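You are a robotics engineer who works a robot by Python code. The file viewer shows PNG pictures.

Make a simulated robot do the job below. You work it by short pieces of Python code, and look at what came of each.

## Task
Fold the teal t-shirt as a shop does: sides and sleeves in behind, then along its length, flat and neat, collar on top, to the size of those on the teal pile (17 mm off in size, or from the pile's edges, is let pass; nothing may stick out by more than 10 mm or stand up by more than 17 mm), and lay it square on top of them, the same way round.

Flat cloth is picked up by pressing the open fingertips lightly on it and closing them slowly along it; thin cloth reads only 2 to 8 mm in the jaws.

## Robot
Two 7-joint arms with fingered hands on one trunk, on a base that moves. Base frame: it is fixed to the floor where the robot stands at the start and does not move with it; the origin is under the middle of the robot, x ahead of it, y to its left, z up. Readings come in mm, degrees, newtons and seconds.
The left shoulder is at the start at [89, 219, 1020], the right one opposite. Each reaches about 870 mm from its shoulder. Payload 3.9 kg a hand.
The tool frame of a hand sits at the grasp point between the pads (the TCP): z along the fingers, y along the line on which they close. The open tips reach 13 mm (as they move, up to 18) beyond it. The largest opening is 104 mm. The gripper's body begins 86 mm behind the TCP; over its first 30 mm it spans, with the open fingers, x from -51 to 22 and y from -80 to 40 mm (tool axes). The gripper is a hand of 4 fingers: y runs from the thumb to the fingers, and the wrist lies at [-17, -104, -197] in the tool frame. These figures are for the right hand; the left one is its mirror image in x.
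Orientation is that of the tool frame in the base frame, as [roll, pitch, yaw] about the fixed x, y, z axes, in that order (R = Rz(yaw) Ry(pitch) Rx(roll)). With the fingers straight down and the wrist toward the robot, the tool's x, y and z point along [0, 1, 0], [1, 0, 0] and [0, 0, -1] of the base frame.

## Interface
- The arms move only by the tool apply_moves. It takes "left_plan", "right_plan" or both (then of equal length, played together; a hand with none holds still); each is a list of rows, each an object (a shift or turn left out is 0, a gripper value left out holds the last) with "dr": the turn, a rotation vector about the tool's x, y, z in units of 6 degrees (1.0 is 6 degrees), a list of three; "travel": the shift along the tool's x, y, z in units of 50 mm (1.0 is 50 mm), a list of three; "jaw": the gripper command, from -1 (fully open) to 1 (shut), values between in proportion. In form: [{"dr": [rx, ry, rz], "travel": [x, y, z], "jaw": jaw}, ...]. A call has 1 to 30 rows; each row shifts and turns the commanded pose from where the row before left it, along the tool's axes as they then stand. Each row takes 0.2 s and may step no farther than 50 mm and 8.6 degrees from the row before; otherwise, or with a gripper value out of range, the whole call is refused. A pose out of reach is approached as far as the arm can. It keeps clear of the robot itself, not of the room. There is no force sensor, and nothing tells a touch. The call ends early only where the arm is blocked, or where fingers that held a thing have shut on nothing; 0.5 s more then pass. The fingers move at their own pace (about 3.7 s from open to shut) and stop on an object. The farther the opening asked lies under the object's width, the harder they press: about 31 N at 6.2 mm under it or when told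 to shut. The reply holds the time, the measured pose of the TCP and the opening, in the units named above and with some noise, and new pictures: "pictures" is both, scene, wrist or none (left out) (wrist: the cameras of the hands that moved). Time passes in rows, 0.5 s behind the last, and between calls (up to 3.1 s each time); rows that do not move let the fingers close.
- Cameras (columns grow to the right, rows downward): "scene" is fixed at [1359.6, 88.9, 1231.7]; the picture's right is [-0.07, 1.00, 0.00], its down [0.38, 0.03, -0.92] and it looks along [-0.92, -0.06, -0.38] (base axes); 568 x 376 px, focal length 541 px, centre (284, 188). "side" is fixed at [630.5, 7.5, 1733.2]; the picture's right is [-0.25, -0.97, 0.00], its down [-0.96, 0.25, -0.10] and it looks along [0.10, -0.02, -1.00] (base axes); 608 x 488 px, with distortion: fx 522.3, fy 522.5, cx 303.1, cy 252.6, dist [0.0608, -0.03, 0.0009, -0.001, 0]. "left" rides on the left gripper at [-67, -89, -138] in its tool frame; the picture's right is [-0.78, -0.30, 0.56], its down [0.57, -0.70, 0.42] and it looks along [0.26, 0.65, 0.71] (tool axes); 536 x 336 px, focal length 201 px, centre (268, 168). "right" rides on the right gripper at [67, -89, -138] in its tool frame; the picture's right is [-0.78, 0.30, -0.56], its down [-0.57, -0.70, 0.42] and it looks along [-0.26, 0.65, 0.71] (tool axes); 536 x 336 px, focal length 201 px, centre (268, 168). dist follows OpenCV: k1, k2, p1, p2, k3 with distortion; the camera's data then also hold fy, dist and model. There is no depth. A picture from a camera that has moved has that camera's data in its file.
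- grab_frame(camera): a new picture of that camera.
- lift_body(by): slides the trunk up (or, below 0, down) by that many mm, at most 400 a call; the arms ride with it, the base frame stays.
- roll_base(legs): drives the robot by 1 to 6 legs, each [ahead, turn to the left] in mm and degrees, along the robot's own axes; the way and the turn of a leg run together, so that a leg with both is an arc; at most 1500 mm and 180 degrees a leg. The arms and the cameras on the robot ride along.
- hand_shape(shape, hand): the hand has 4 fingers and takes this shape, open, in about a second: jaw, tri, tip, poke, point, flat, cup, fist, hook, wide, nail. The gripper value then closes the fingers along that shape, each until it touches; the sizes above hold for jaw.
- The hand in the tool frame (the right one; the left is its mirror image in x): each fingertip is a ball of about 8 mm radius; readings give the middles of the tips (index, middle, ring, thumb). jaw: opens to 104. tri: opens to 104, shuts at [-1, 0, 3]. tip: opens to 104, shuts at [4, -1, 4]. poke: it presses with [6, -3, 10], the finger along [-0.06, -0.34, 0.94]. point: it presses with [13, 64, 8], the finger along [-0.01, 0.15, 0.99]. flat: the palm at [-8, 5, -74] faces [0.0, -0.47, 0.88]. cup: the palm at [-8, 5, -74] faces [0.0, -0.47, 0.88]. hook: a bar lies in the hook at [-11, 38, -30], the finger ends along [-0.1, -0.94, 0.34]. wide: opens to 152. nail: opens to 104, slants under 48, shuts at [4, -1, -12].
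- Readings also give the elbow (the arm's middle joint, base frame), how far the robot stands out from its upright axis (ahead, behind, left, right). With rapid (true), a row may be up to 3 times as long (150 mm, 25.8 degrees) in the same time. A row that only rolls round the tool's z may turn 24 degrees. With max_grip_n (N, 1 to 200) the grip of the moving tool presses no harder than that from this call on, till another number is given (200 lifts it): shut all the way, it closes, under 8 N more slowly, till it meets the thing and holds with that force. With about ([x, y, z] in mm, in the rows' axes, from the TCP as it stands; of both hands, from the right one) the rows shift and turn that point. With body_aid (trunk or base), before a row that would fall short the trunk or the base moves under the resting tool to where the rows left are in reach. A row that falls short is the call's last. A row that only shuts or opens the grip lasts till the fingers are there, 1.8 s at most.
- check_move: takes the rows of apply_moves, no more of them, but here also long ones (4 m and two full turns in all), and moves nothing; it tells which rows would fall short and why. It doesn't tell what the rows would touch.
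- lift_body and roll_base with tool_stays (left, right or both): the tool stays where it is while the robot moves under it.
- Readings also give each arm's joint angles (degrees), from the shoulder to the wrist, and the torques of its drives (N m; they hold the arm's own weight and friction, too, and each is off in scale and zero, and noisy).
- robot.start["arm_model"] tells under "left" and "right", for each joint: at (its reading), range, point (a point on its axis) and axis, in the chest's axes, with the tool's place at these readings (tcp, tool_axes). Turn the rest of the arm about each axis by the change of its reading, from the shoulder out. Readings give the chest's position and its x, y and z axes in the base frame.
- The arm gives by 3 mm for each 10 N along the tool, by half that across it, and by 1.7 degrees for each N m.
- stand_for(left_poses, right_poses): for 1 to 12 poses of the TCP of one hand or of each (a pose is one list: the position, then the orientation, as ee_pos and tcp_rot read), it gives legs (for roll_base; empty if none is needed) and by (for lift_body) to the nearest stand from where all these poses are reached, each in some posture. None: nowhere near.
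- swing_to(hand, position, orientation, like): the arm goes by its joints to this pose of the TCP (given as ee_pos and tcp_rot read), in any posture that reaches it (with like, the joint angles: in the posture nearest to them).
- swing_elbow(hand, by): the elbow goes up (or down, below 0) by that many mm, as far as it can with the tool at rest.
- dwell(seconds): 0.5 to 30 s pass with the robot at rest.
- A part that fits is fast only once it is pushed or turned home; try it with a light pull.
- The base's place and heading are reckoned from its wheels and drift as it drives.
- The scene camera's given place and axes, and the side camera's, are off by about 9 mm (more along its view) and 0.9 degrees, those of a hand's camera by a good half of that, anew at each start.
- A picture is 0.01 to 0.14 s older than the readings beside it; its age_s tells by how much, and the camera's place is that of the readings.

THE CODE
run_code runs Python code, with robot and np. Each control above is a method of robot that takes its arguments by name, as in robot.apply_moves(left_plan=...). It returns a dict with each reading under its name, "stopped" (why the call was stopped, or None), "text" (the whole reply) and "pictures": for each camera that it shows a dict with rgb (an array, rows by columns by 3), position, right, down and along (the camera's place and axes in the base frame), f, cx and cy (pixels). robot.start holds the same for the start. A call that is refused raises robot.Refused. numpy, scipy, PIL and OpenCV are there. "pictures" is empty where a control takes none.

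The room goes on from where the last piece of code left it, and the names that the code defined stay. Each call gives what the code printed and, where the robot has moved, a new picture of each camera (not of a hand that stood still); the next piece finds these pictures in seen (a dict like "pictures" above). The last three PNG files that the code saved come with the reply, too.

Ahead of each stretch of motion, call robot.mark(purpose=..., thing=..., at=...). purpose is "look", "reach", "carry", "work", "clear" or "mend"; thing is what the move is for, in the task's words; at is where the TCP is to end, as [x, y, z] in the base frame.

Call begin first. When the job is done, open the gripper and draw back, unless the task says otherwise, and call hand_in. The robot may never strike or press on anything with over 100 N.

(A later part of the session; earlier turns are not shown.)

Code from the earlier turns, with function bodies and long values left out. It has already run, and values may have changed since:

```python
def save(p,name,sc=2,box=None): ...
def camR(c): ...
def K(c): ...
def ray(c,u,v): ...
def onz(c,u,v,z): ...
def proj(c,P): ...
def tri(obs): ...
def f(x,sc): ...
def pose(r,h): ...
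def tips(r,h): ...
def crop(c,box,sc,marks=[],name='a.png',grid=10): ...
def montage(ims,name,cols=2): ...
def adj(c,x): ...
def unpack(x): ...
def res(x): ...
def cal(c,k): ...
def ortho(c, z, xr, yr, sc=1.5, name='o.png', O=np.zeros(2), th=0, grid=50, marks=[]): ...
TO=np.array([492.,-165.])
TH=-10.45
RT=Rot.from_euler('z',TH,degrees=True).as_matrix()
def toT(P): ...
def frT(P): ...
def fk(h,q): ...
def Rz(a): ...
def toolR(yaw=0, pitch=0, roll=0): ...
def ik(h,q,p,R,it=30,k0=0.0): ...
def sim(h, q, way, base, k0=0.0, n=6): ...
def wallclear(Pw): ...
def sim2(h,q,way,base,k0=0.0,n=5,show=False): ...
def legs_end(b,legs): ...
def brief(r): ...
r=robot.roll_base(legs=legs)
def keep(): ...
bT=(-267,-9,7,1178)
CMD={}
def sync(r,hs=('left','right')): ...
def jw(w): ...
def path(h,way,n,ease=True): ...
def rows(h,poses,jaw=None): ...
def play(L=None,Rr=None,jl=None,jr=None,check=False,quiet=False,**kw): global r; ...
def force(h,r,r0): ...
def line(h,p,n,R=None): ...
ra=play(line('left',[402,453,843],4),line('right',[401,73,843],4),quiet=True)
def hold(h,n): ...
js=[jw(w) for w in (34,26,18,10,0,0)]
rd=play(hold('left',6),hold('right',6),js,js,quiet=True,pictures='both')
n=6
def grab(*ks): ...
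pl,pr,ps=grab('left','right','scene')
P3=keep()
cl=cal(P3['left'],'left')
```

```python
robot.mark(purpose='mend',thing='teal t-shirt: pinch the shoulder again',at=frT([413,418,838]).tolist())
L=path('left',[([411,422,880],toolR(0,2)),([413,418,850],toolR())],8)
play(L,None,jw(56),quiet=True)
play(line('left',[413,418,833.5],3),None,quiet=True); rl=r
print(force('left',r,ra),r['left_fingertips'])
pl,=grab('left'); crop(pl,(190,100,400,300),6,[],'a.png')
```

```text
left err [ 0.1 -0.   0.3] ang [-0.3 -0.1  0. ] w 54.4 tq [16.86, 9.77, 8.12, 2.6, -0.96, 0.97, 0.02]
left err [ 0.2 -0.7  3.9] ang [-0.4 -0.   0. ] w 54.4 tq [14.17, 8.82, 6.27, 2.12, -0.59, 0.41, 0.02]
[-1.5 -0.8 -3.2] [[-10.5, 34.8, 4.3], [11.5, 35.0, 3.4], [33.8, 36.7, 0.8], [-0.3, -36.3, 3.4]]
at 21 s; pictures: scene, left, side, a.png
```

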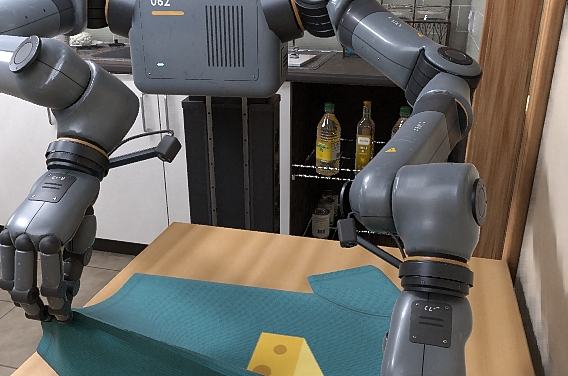

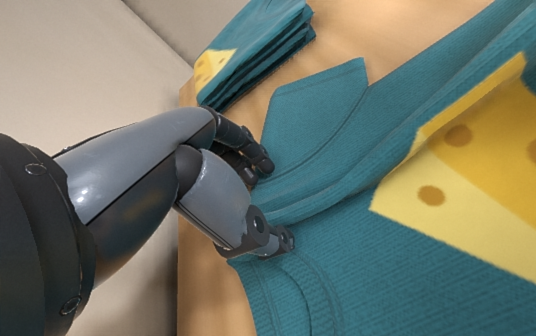

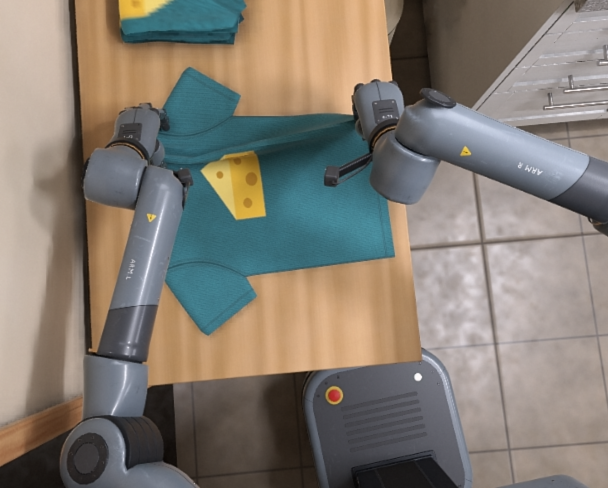

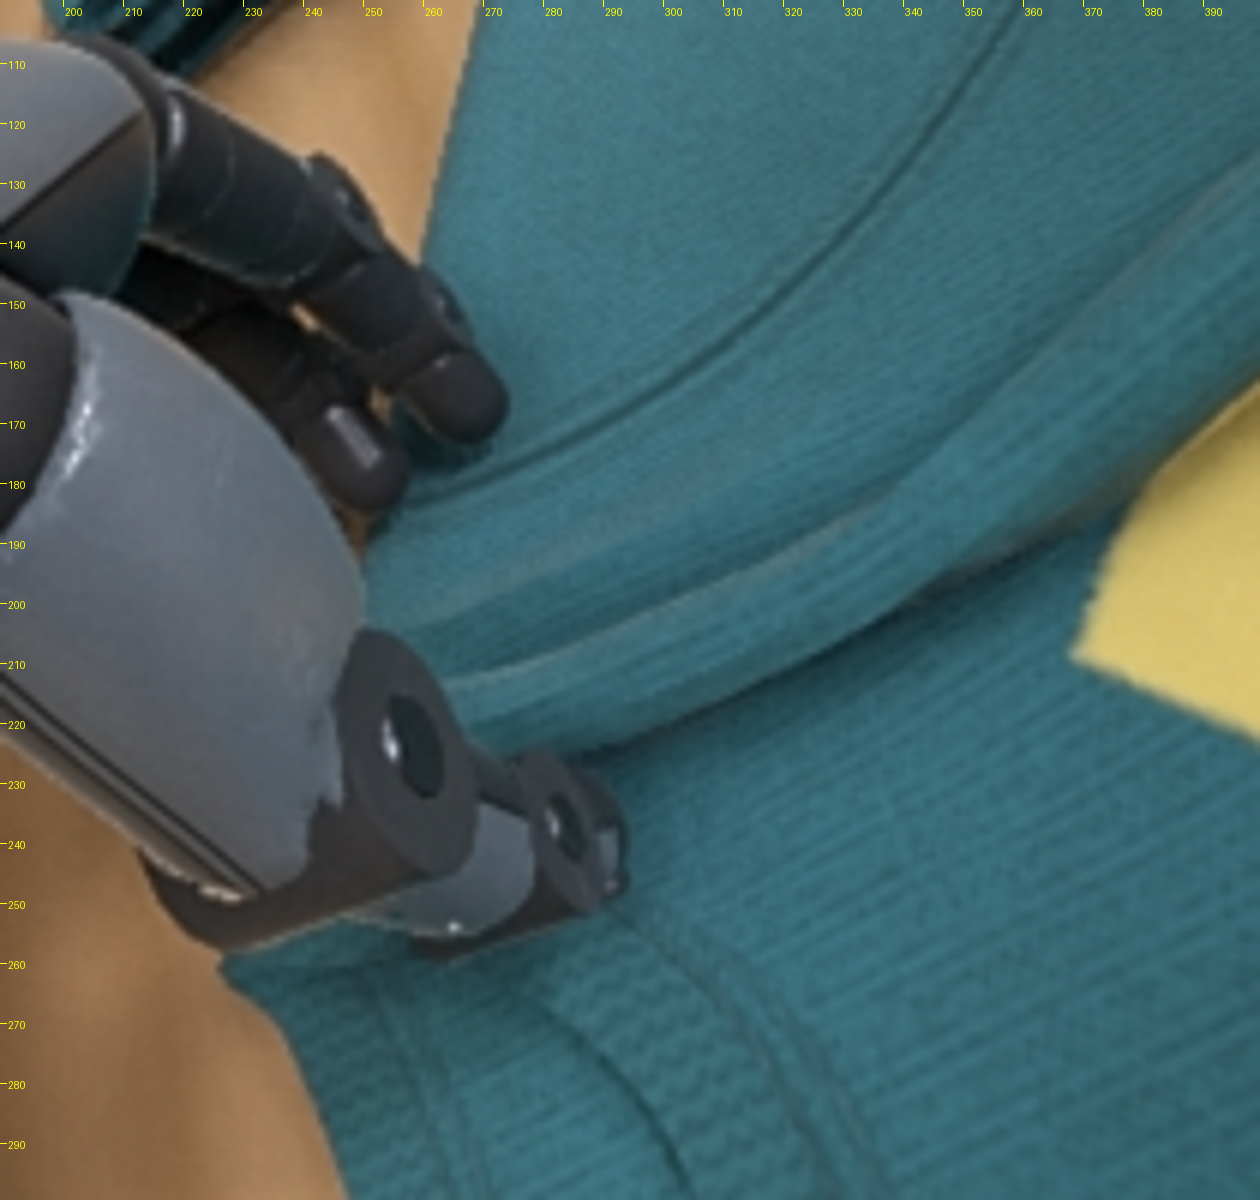

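```python
js=[jw(w) for w in (47,39,31,23,16)]
play(hold('left',5),None,js,quiet=True); print(r['left_fingertips'])
pa,=grab('left')
crop(pa,(190,100,400,300),6,[],'a.png')
```

```text
left err [ 0.  -1.1  2.5] ang [-0.5 -0.1  0. ] w 15.1 tq [14.78, 9.21, 6.33, 1.56, -0.63, 0.34, -0.03]
[[-7.8, 12.6, 3.4], [10.7, 14.4, 2.9], [30.3, 12.7, 0.1], [-1.0, -5.6, -0.2]]
at 24 s; pictures: scene, left, side, a.png
```

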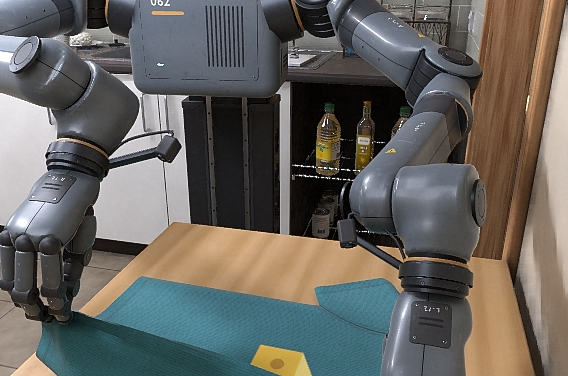

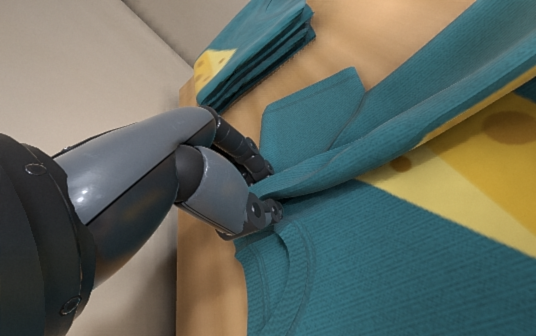

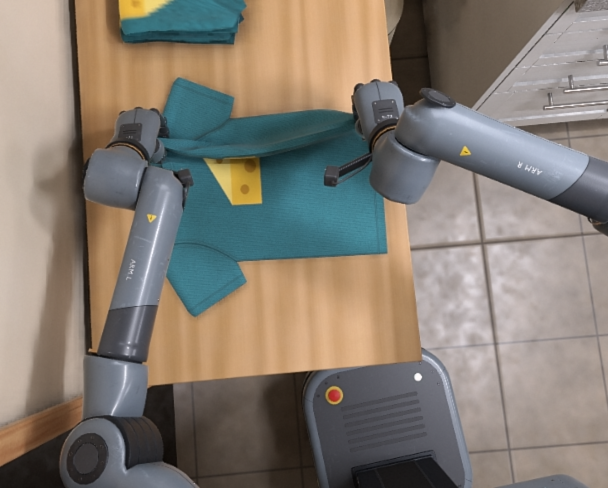

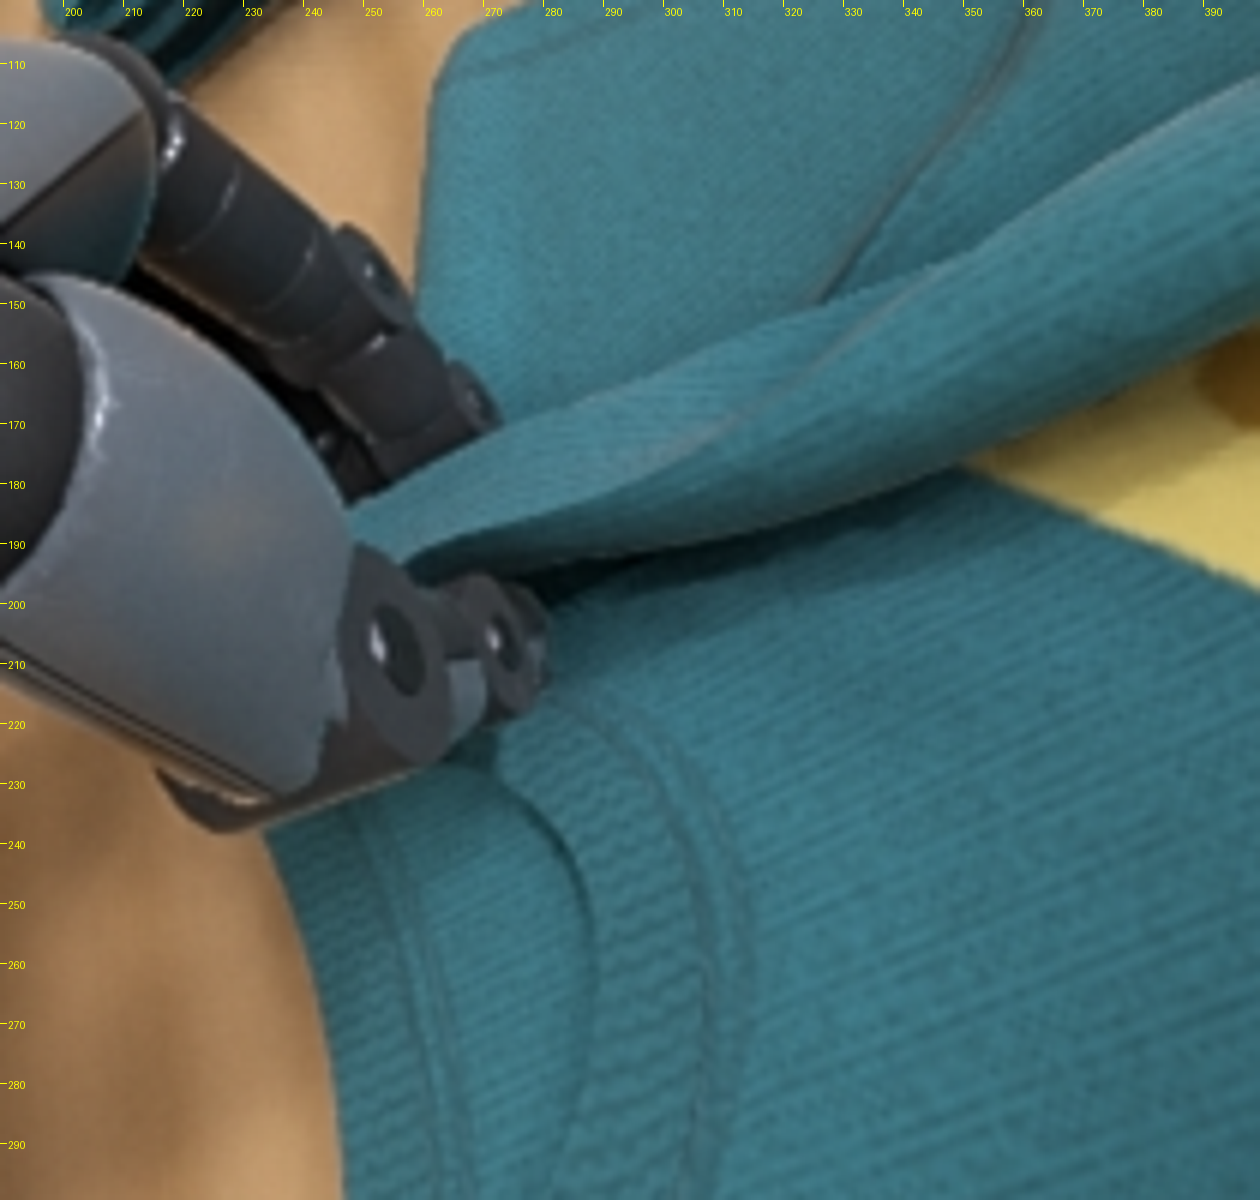

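```python
play(hold('left',2),None,[jw(7),1.0],quiet=True); print(r['left_fingertips'])
robot.mark(purpose='work',thing='teal t-shirt: lift by the fold line and lay it face down',at=frT([160,425,845]).tolist())
n=7
play(path('left',[([416,422,880],toolR(0,3)),([420,428,940],toolR(0,12))],n),path('right',[([416,74,962],toolR(0,13))],n),quiet=True)
print(r['left_fingertips'],r['right_fingertips'])
pl,pr,ps=grab('left','right','scene')
montage([crop(pl,(190,120,370,290),5,[],None),crop(pr,(170,120,350,290),5,[],None)],'a.png')
crop(ps,(0,200,568,376),3,[],'b.png',20)
```

```text
left err [ 0.2 -0.6  3.4] ang [-0.3 -0.3 -0.1] w 6.5 tq [14.21, 8.58, 5.9, 1.54, -0.63, 0.4, -0.02]
[[-8.3, 9.4, 2.9], [10.9, 11.9, 3.4], [30.1, 6.9, 0.1], [0.1, -6.8, 1.4]]
left err [-0.2  0.   1.3] ang [ 0.  -0.1  0. ] w 3.6 tq [16.1, 10.05, 9.39, 1.43, -0.88, 0.88, 0.02]
right err [-0.5 -0.3 -0.1] ang [-0.  -0.   0.1] w 0.7 tq [16.28, 4.64, 7.4, 1.04, -0.59, -0.24, 0.2]
[[-8.4, 10.3, 4.4], [11.2, 10.7, 3.8], [30.5, 5.0, -0.1], [-0.1, -6.9, 1.9]] [[7.0, 8.0, 3.9], [-11.1, 10.3, 4.5], [-30.0, 3.4, 0.9], [0.3, 2.3, -0.8]]
at 28 s; pictures: scene, right, left, side, a.png, b.png
```

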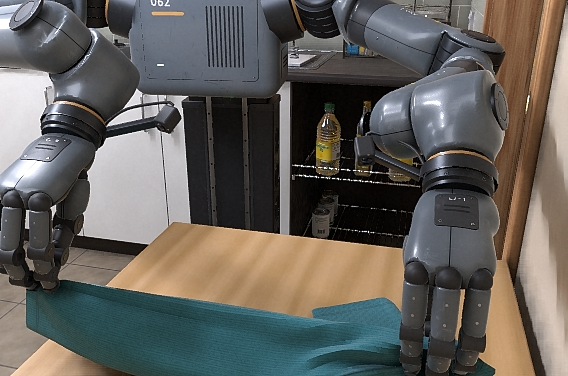

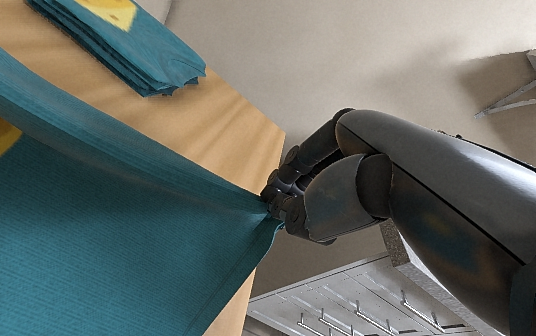

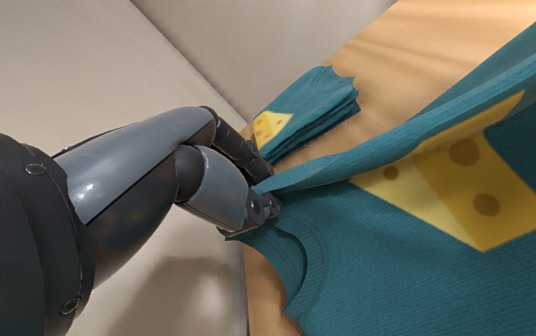

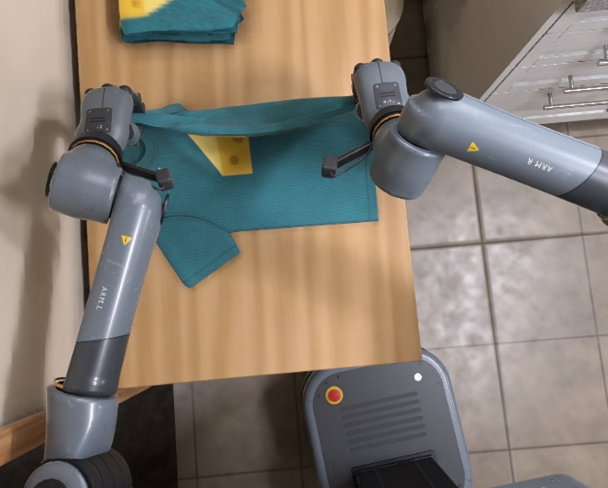

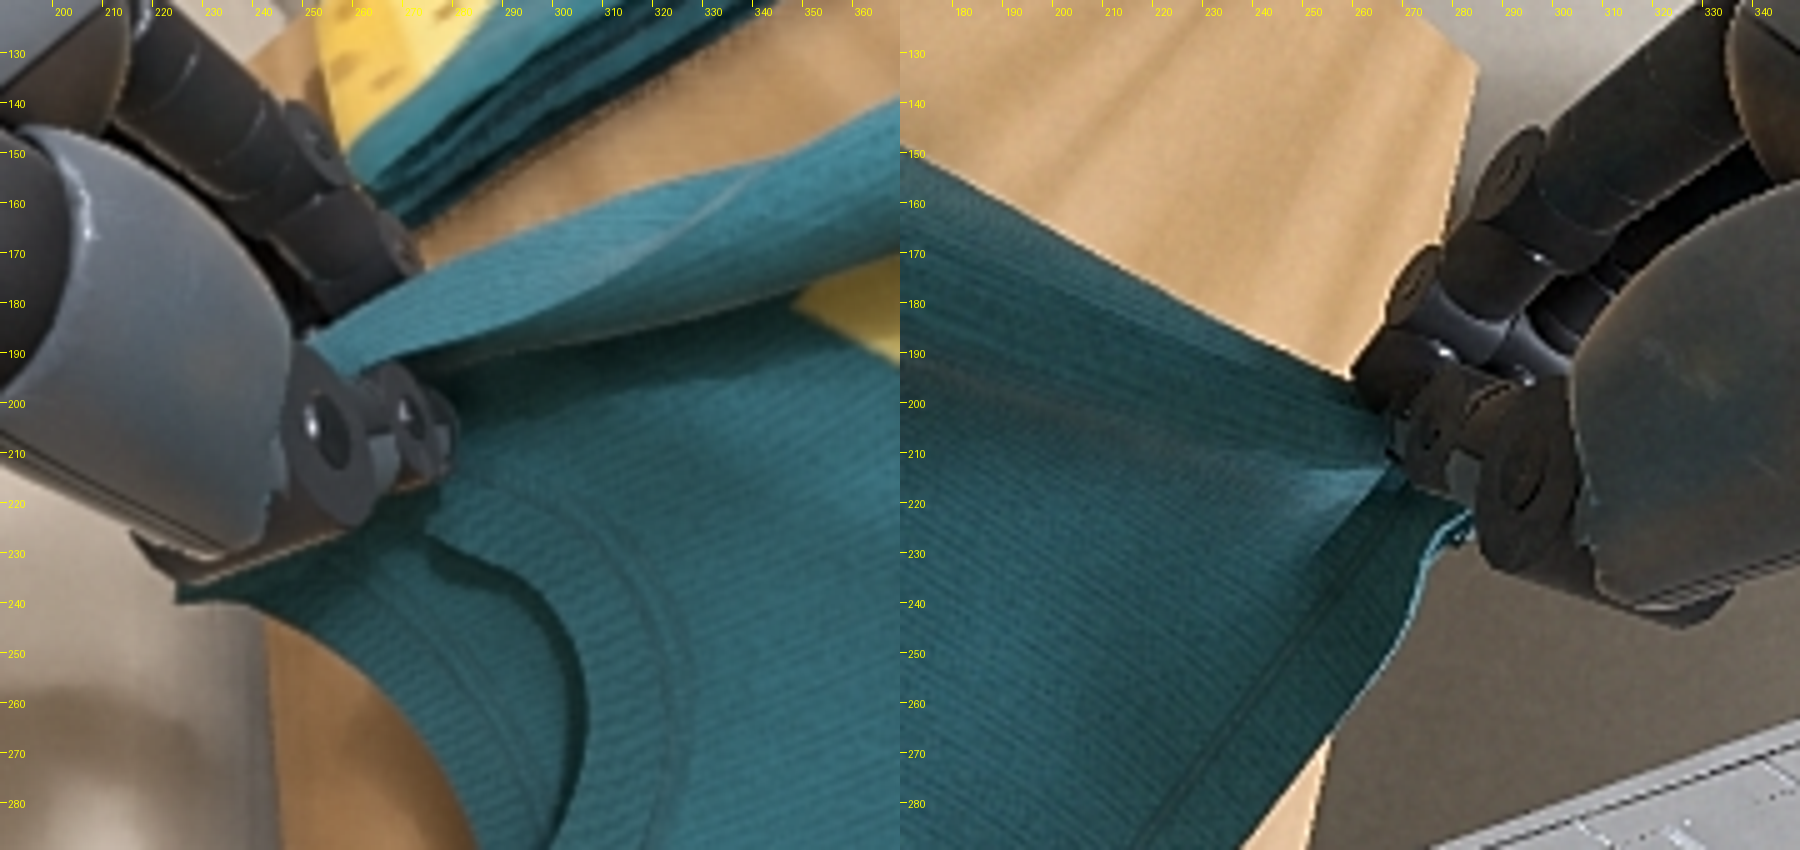

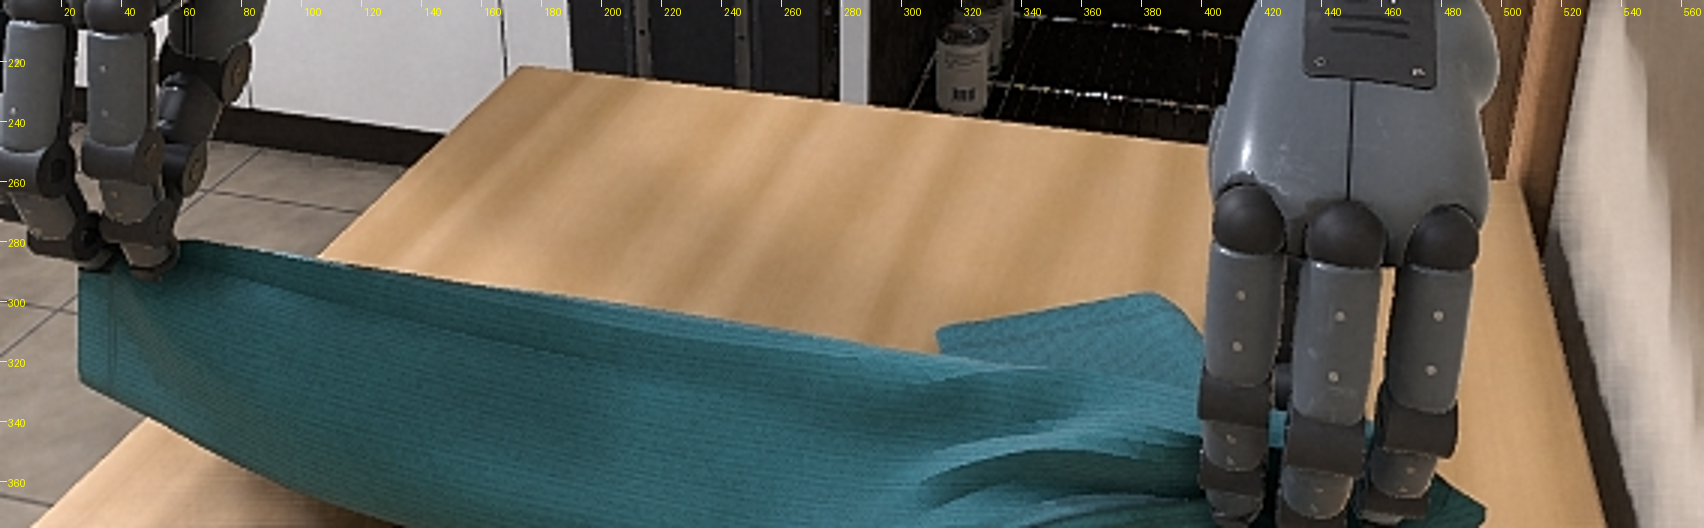

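```python
n=16
L=path('left',[([450,430,1070],toolR(0,25)),([505,431,1172],toolR(0,36))],n)
Rr=path('right',[([447,73,1092],toolR(0,25)),([502,72,1194],toolR(0,36))],n)
play(L,Rr,check=True)
play(L,Rr)
pl,pr,ps=grab('left','right','scene')
save(ps,'a.png',2.5); save(pl,'b.png',2.5); save(pr,'c.png',2.5)
```

```text
max step {'left_plan': (19, np.float64(1.9)), 'right_plan': (20, np.float64(1.8))}
every row is in reach
left fingertips at the last pose, as now bent (base frame): [[1075.0, 157.0, 1176.0], [1080.0, 176.0, 1176.0], [1076.0, 196.0, 1176.0], [1062.0, 168.0, 1167.0]]
right fingertips at the last pose, as now bent (base frame): [[1008.0, -181.0, 1196.0], [1007.0, -199.0, 1197.0], [996.0, -216.0, 1195.0], [999.0, -187.0, 1196.0]]
t 31.1 stopped None
left T [ 505.   430.5 1172.2] rot [144.0, -0.1, 79.3] w 3.2 elbow [ -27.2  445.3 1152.9] q [59.6, 59.8, -36.0, 75.3, 52.3, -37.1, 23.1]
right T [ 502.5   71.8 1193.9] rot [143.9, 0.2, 79.5] w 0.7 elbow [ 133.4 -243.  1247.8] q [92.7, 37.2, -60.2, 71.0, -150.6, 68.7, -115.8]
base T [-267.6  -10.4] 7.049999999999999 chest [227.3, -125.2, 1177.9]
left err [-0.  -0.5  0.2] ang [-0.  -0.1  0.3] w 3.2 tq [17.98, 9.21, 8.41, 2.13, -1.02, 1.31, 0.09]
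right err [ 0.5 -0.2 -0.1] ang [-0.1 -0.2 -0.1] w 0.7 tq [17.21, 5.47, 6.99, -0.55, -0.97, -0.42, 0.21]
at 32 s; pictures: scene, right, left, side, a.png, b.png, c.png
```

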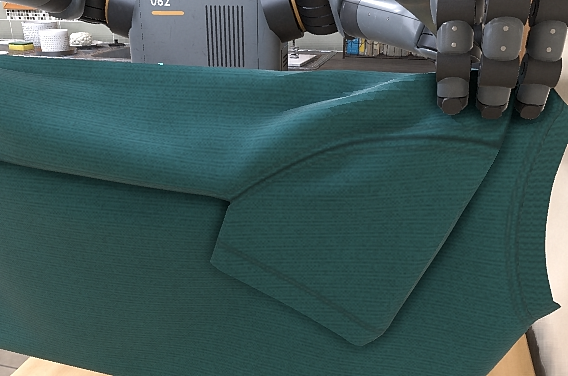

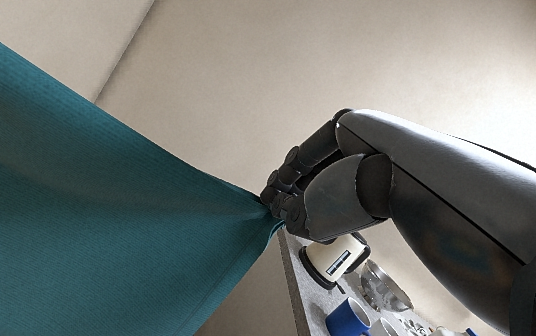

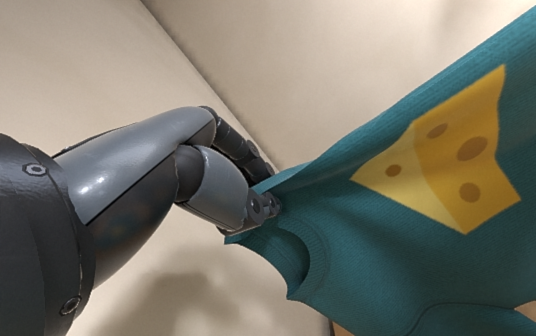

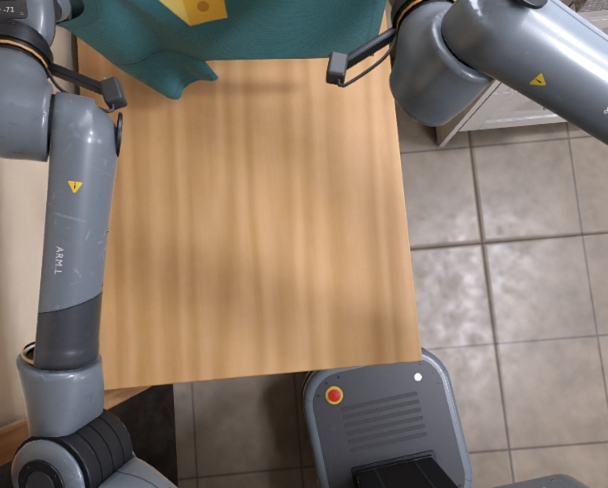

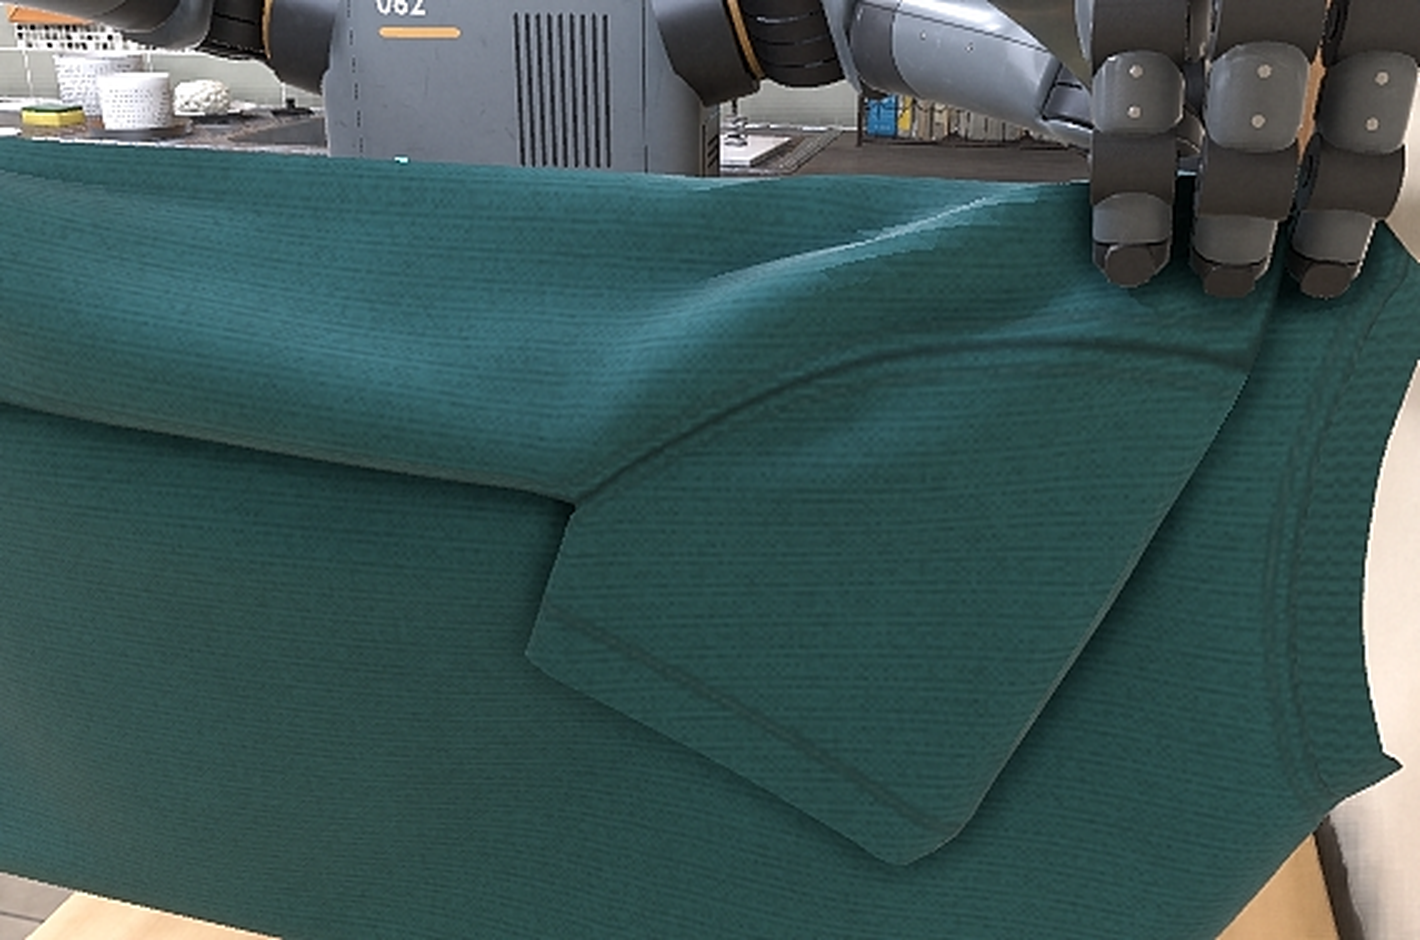

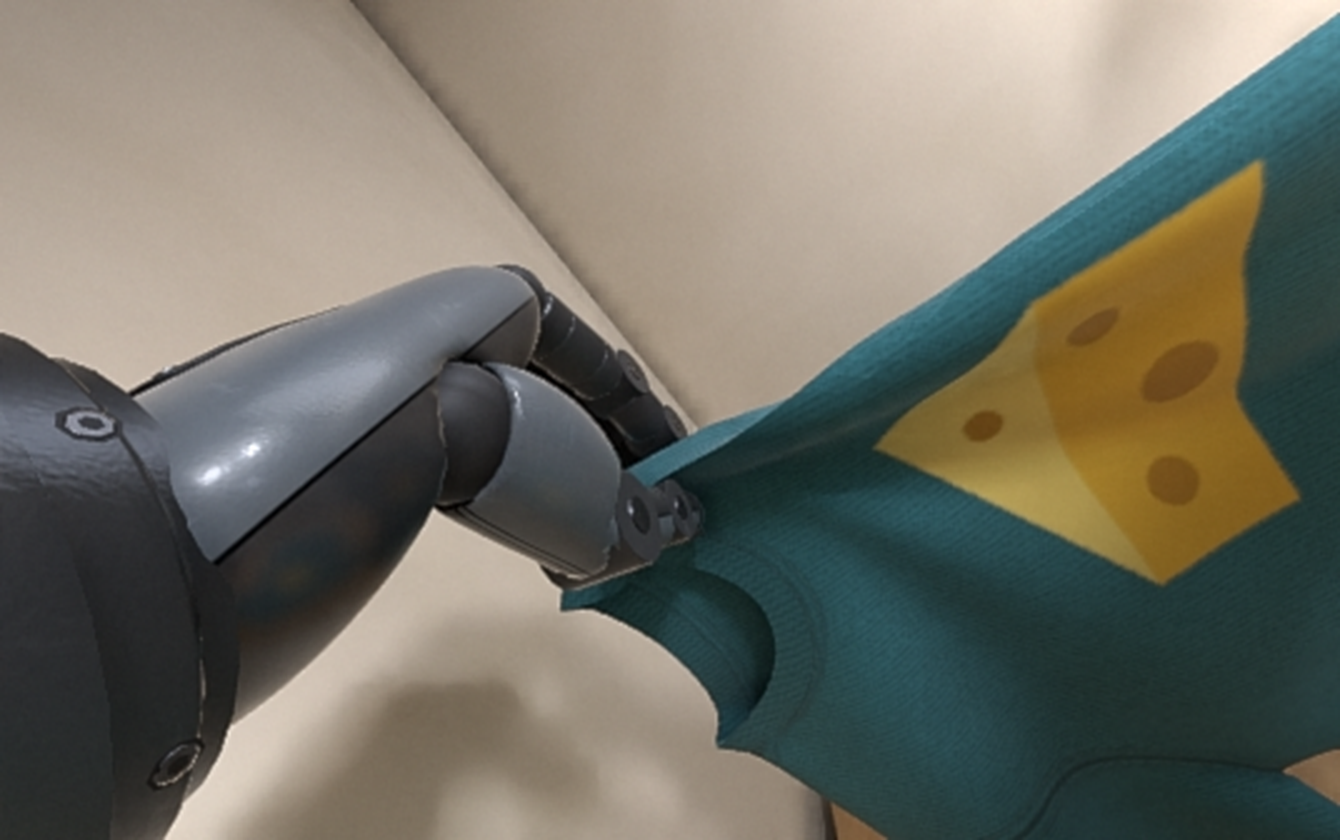

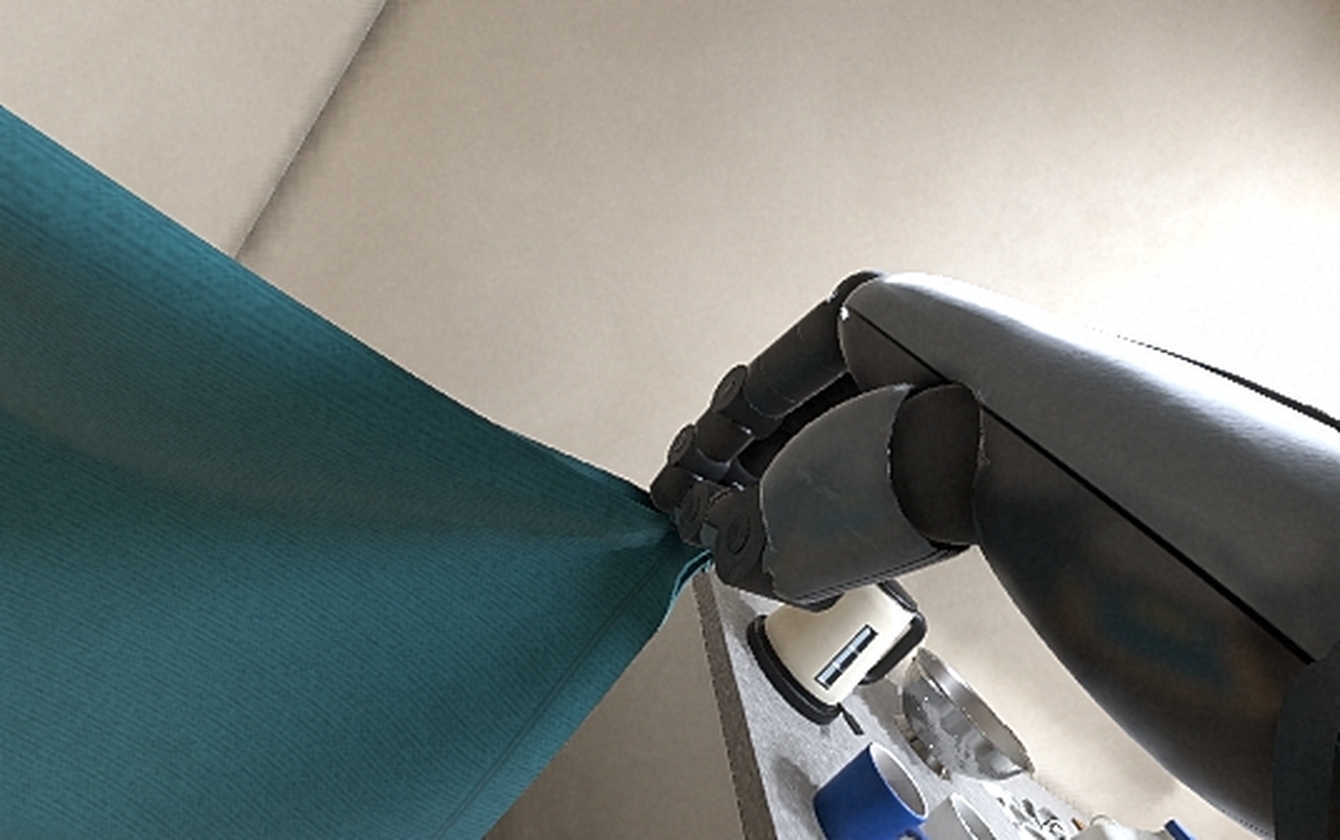

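```python
P4=keep(); r4=r
def onu(c,px,py,u,ax=0):
    d=ray(c,px,py)@RT; o=toT(c['position']); return o+d*(u-o[ax])/d[ax]
cs,cc=cal(P4['side'],'side'),cal(P4['scene'],'scene')
for uu in (480,500,520): print(uu,onu(cs,177,98,uu),onu(cs,217,78,uu),onu(cs,208,60,uu),onu(cs,345,56,uu))
for nme,p in dict(crestL=(430,73),crestM=(140,62),crestR=(0,55),pit=(231,203),tip=(362,346),low=(211,262),neck=(560,307),shoulder=(499,148),seam=(0,162),bottom=(0,349),bottom2=(110,375)).items(): print(nme,onu(cc,*p,512))
crop(cs,(70,0,400,130),5,[],'a.png',20)
```

```text
480 [480.  378.6 870.5] [480.  300.  934.7] [480.  303.3 995.3] [480.   98.9 974.2]
500 [500.  388.3 824.2] [500.  305.5 891.8] [500.  309.  955.7] [500.   93.7 933.4]
520 [520.  398.  777.8] [520.  311.  848.9] [520.  314.7 916. ] [520.   88.4 892.6]
crestL [ 512.   411.  1187.2]
crestM [ 512.   249.5 1185.5]
crestR [ 512.   154.5 1185.5]
pit [ 512.   302.2 1103.4]
tip [ 512.   387.1 1014.7]
low [ 512.   287.3 1060.4]
neck [ 512.   493.8 1062.6]
shoulder [ 512.   449.1 1150.9]
seam [ 512.   138.9 1114.6]
bottom [512.  103.5 954.5]
bottom2 [512.  200.7 950.4]
at 32 s; pictures: a.png
```

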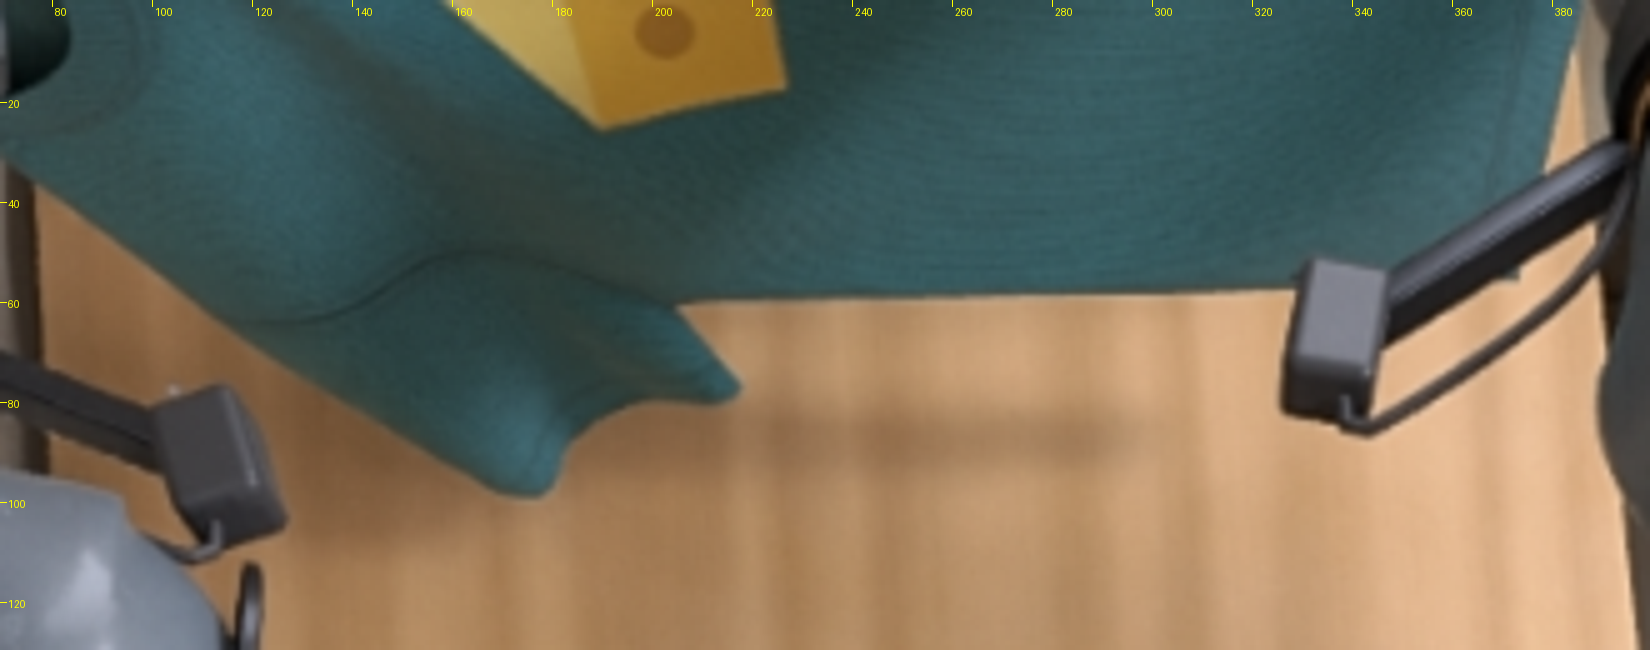

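```python
wp=[(478,1157,36),(385,1102,35),(262,998,34),(185,915,33),(140,850,32)]
WLd=[([u,433,z],toolR(0,p)) for u,z,p in wp]
WRd=[([u-du,71,z+dz],toolR(0,p)) for (u,z,p),du,dz in zip(wp,(4,7,12,16,20),(21,19,14,8,0))]
print(sim2('left',r['left_joint angles'],WLd,bT,0,show=True));print(sim2('right',r['right_joint angles'],WRd,bT,0,show=True))
L=path('left',WLd,28);Rr=path('right',WRd,28)
play(L,Rr,check=True)
play(L[:13],Rr[:13]); Lrest,Rrest=L[13:],Rr[13:]
```

```text
left [478, 433, 1157] err 0 q [ 53.  64. -33.  84.  49. -37.  28.] elbow [ -55.  464. 1142.] wrist [ 278.  450. 1255.]
left [385, 433, 1102] err 0 q [ 27.  76. -22. 106.  41. -32.  42.] elbow [-153.  500. 1128.] wrist [ 187.  450. 1203.]
left [262, 433, 998] err 0 q [-16.  72.   1. 122.  20. -24.  52.] elbow [-281.  492. 1090.] wrist [  65.  450. 1102.]
left [185, 433, 915] err 0 q [-33.  59.   4. 125.  10. -16.  46.] elbow [-357.  449. 1052.] wrist [ -10.  450. 1023.]
left [140, 433, 850] err 0 q [-39.  50.   1. 122.   5.  -8.  40.] elbow [-392.  413. 1032.] wrist [-53. 450. 961.]
(0, 84, [83, 105, 121, 125, 121])
right [474, 71, 1178] err 0 q [  91.   40.  -61.   80. -151.   73. -111.] elbow [ 133. -259. 1244.] wrist [ 274.   54. 1276.]
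right [378, 71, 1121] err 0 q [  89.   46.  -66.  103. -153.   85.  -98.] elbow [ 128. -287. 1236.] wrist [ 180.   54. 1222.]
right [250, 71, 1012] err 0 q [  90.   41.  -81.  122. -156.  101.  -76.] elbow [ 134. -263. 1228.] wrist [  54.   54. 1116.]
right [169, 71, 923] err 0 q [  90.   27.  -95.  124. -158.  111.  -58.] elbow [ 139. -197. 1202.] wrist [ -26.   54. 1031.]
right [120, 71, 850] err 3 q [  90.   12. -107.  117. -155.  113.  -43.] elbow [ 127. -131. 1174.] wrist [-73.  54. 961.]
(3, 513, [79, 102, 121, 123, 117])
max step {'left_plan': (23, np.float64(0.2)), 'right_plan': (24, np.float64(0.2))}
every row is in reach
left fingertips at the last pose, as now bent (base frame): [[718.0, 225.0, 853.0], [722.0, 244.0, 853.0], [718.0, 264.0, 853.0], [704.0, 236.0, 847.0]]
right fingertips at the last pose, as now bent (base frame): [[631.0, -112.0, 851.0], [631.0, -131.0, 852.0], [619.0, -148.0, 850.0], [624.0, -119.0, 853.0]]
t 35.1 stopped None
left T [ 317.8  432.9 1050.2] rot [145.4, 0.0, 79.8] w 3.2 elbow [-223.3  504.9 1113.9] q [2.2, 77.9, -8.1, 116.1, 29.2, -27.8, 50.8]
right T [ 305.3   70.1 1063.8] rot [145.3, 0.0, 79.6] w 0.7 elbow [ 126.4 -282.8 1242.9] q [91.2, 45.4, -75.4, 115.2, -153.2, 93.4, -84.7]
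base T [-267.6  -10.4] 7.049999999999999 chest [227.0, -125.1, 1177.7]
left err [-0.5 -0.1  0.5] ang [-0.1  0.1 -0.2] w 3.2 tq [9.83, 11.92, 9.44, 1.41, -0.78, 0.85, 0.02]
right err [-0.1 -0.9  0.3] ang [-0.3  0.  -0. ] w 0.7 tq [12.63, 3.67, 7.21, -2.03, -1.13, 0.21, 0.14]
at 35 s; pictures: scene, right, left, side
```

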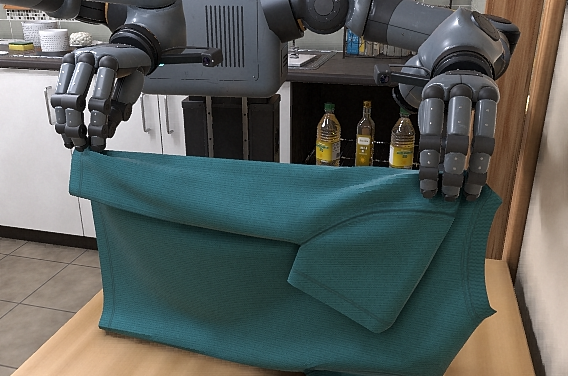

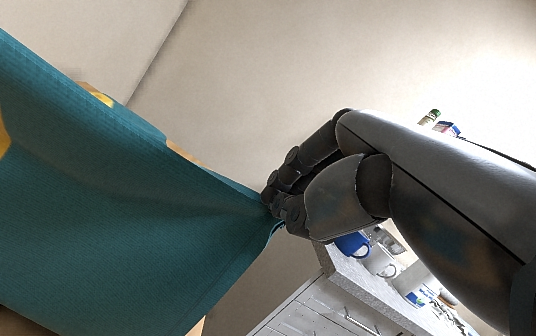

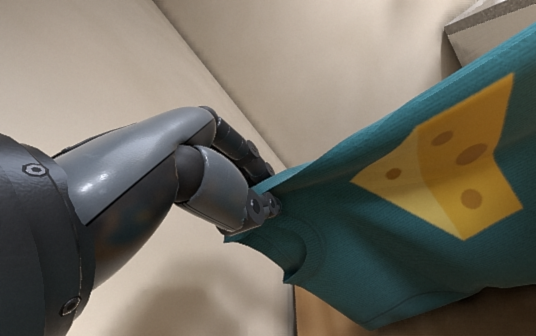

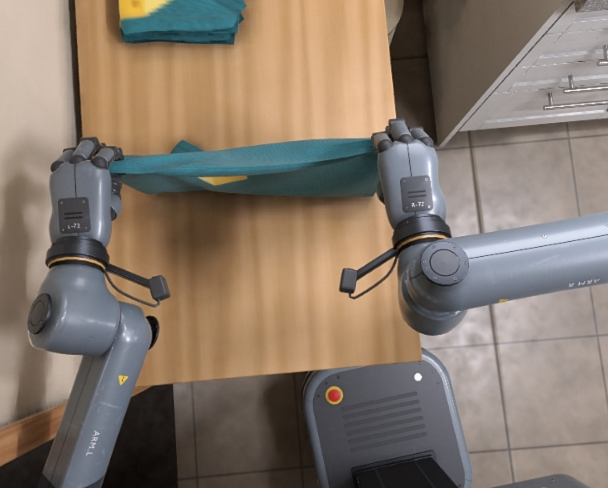

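```python
P5=keep()
cs,cc=cal(P5['side'],'side'),cal(P5['scene'],'scene')
crop(cs,(90,120,400,220),5,[],'a.png',20); crop(cc,(60,140,520,376),3.5,[],'b.png',20)
for p in [(99,326),(112,335),(200,353),(305,371),(495,314)]: print(p,toT(onz(cc,*p,826)))
for p in [(183,140),(160,195),(250,196),(370,196)]: print(p,toT(onz(cs,*p,826)))
```

```text
(99, 326) [312.1  49.  826. ]
(112, 335) [323.9  74.1 826. ]
(200, 353) [327.4 189.6 826. ]
(305, 371) [325.8 313.1 826. ]
(495, 314) [157.  527.2 826. ]
(183, 140) [421.4 382.4 826. ]
(160, 195) [325.2 429.1 826. ]
(250, 196) [310.4 271.4 826. ]
(370, 196) [292.3  59.5 826. ]
at 35 s; pictures: a.png, b.png
```

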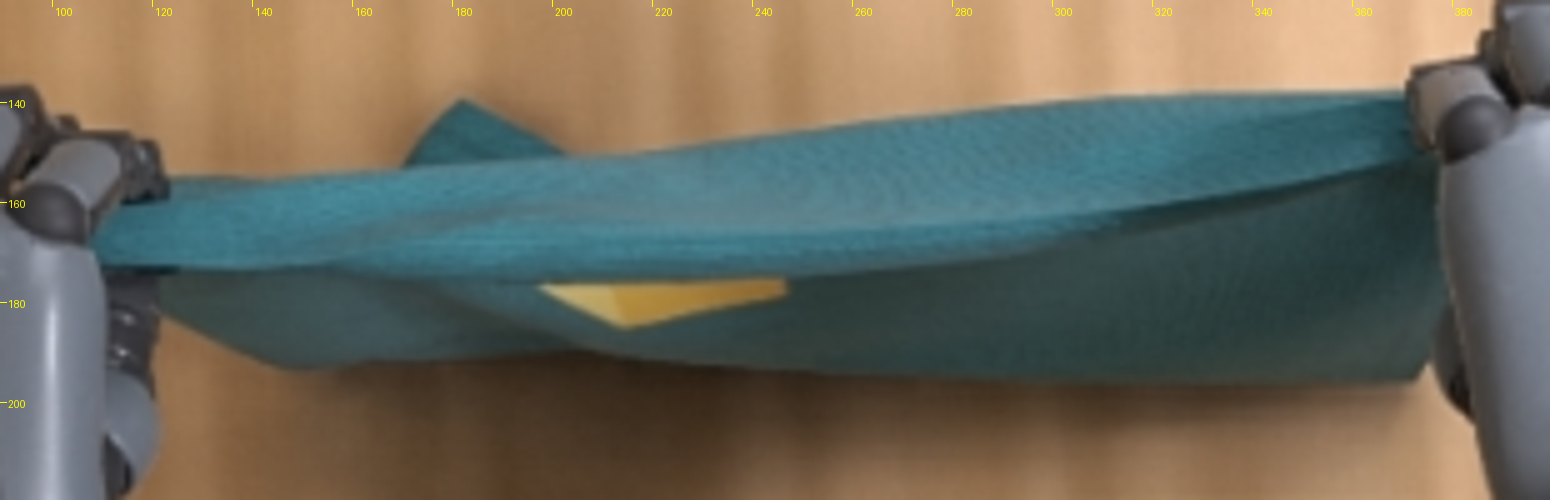

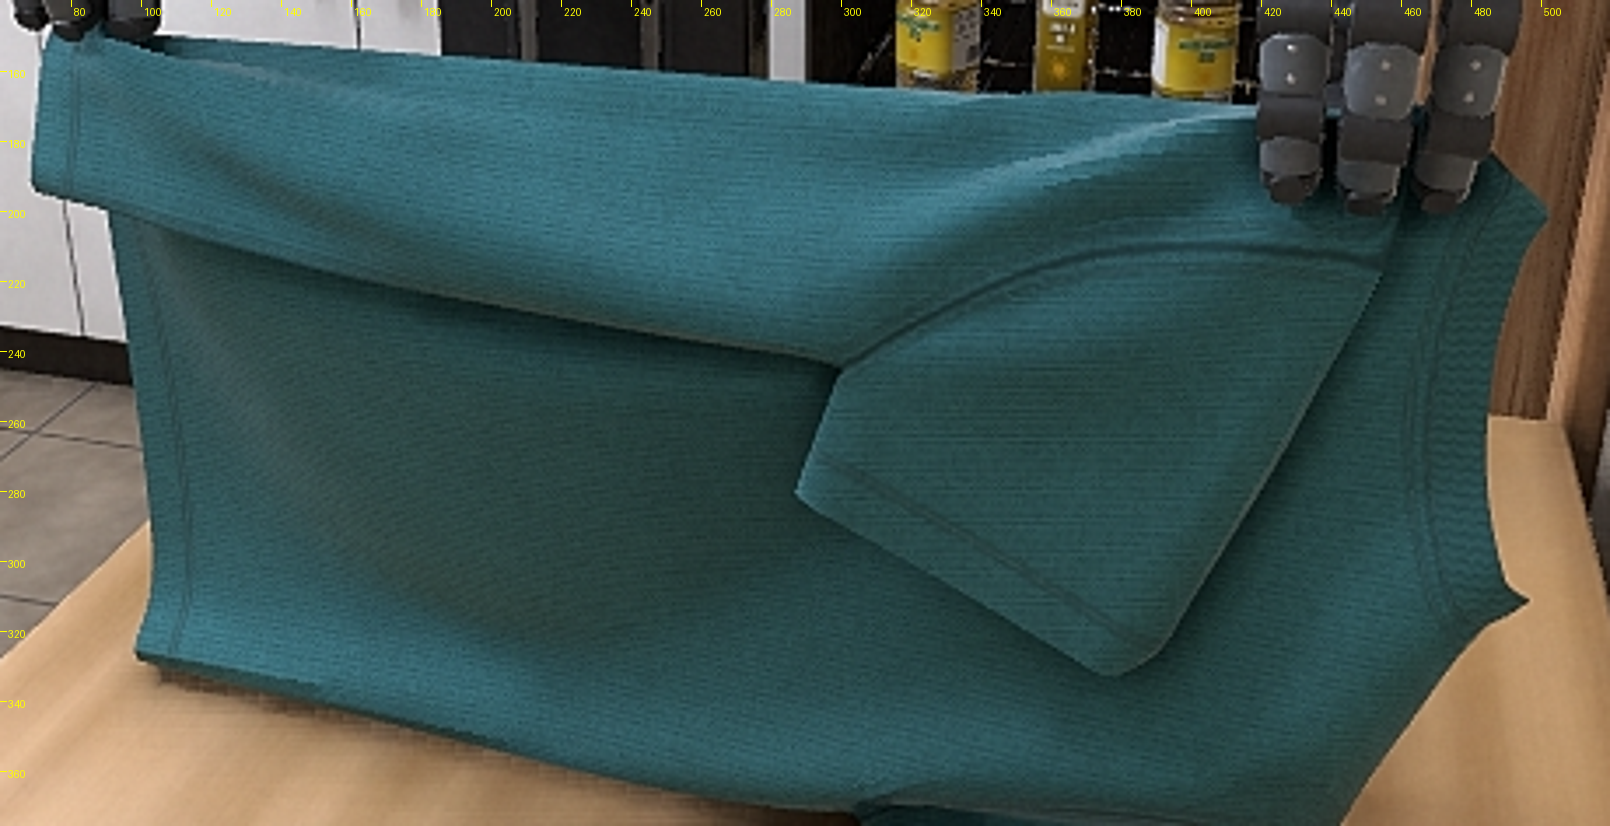

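```python
wp=[(245,995,33),(160,915,31),(105,850,28)]
WLd=[([u,433,z],toolR(0,p)) for u,z,p in wp]
WRd=[([u-du,70,z+dz],toolR(y,p)) for (u,z,p),du,dz,y in zip(wp,(14,17,20),(12,6,-2),(2,6,10))]
print(sim2('left',r['left_joint angles'],WLd,bT,0,show=True));print(sim2('right',r['right_joint angles'],WRd,bT,0,show=True))
L=path('left',WLd,18);Rr=path('right',WRd,18)
play(L,Rr,check=True)
```

```text
left [245, 433, 995] err 0 q [-21.  72.   5. 124.  21. -24.  50.] elbow [-297.  490. 1094.] wrist [  50.  450. 1103.]
left [160, 433, 915] err 0 q [-39.  60.   8. 129.  13. -16.  44.] elbow [-378.  446. 1068.] wrist [ -31.  450. 1030.]
left [105, 433, 850] err 0 q [-47.  53.   5. 127.  10. -10.  38.] elbow [-415.  414. 1062.] wrist [-80. 450. 974.]
(0, 94, [124, 128, 126])
right [231, 70, 1007] err 0 q [  92.   41.  -83.  125. -154.  101.  -73.] elbow [ 133. -262. 1237.] wrist [  37.   46. 1115.]
right [143, 70, 921] err 0 q [  92.   28.  -97.  129. -157.  108.  -57.] elbow [ 139. -198. 1214.] wrist [ -45.   33. 1036.]
right [85, 70, 848] err 0 q [  89.   15. -107.  126. -160.  110.  -46.] elbow [ 131. -146. 1175.] wrist [-94.  21. 972.]
(0, 517, [124, 129, 125])
max step {'left_plan': (21, np.float64(0.6)), 'right_plan': (22, np.float64(1.1))}
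every row is in reach
left fingertips at the last pose, as now bent (base frame): [[684.0, 231.0, 852.0], [688.0, 250.0, 852.0], [684.0, 270.0, 853.0], [669.0, 242.0, 847.0]]
right fingertips at the last pose, as now bent (base frame): [[596.0, -106.0, 849.0], [599.0, -124.0, 849.0], [590.0, -142.0, 848.0], [590.0, -113.0, 851.0]]
at 36 s; pictures: scene, side
```

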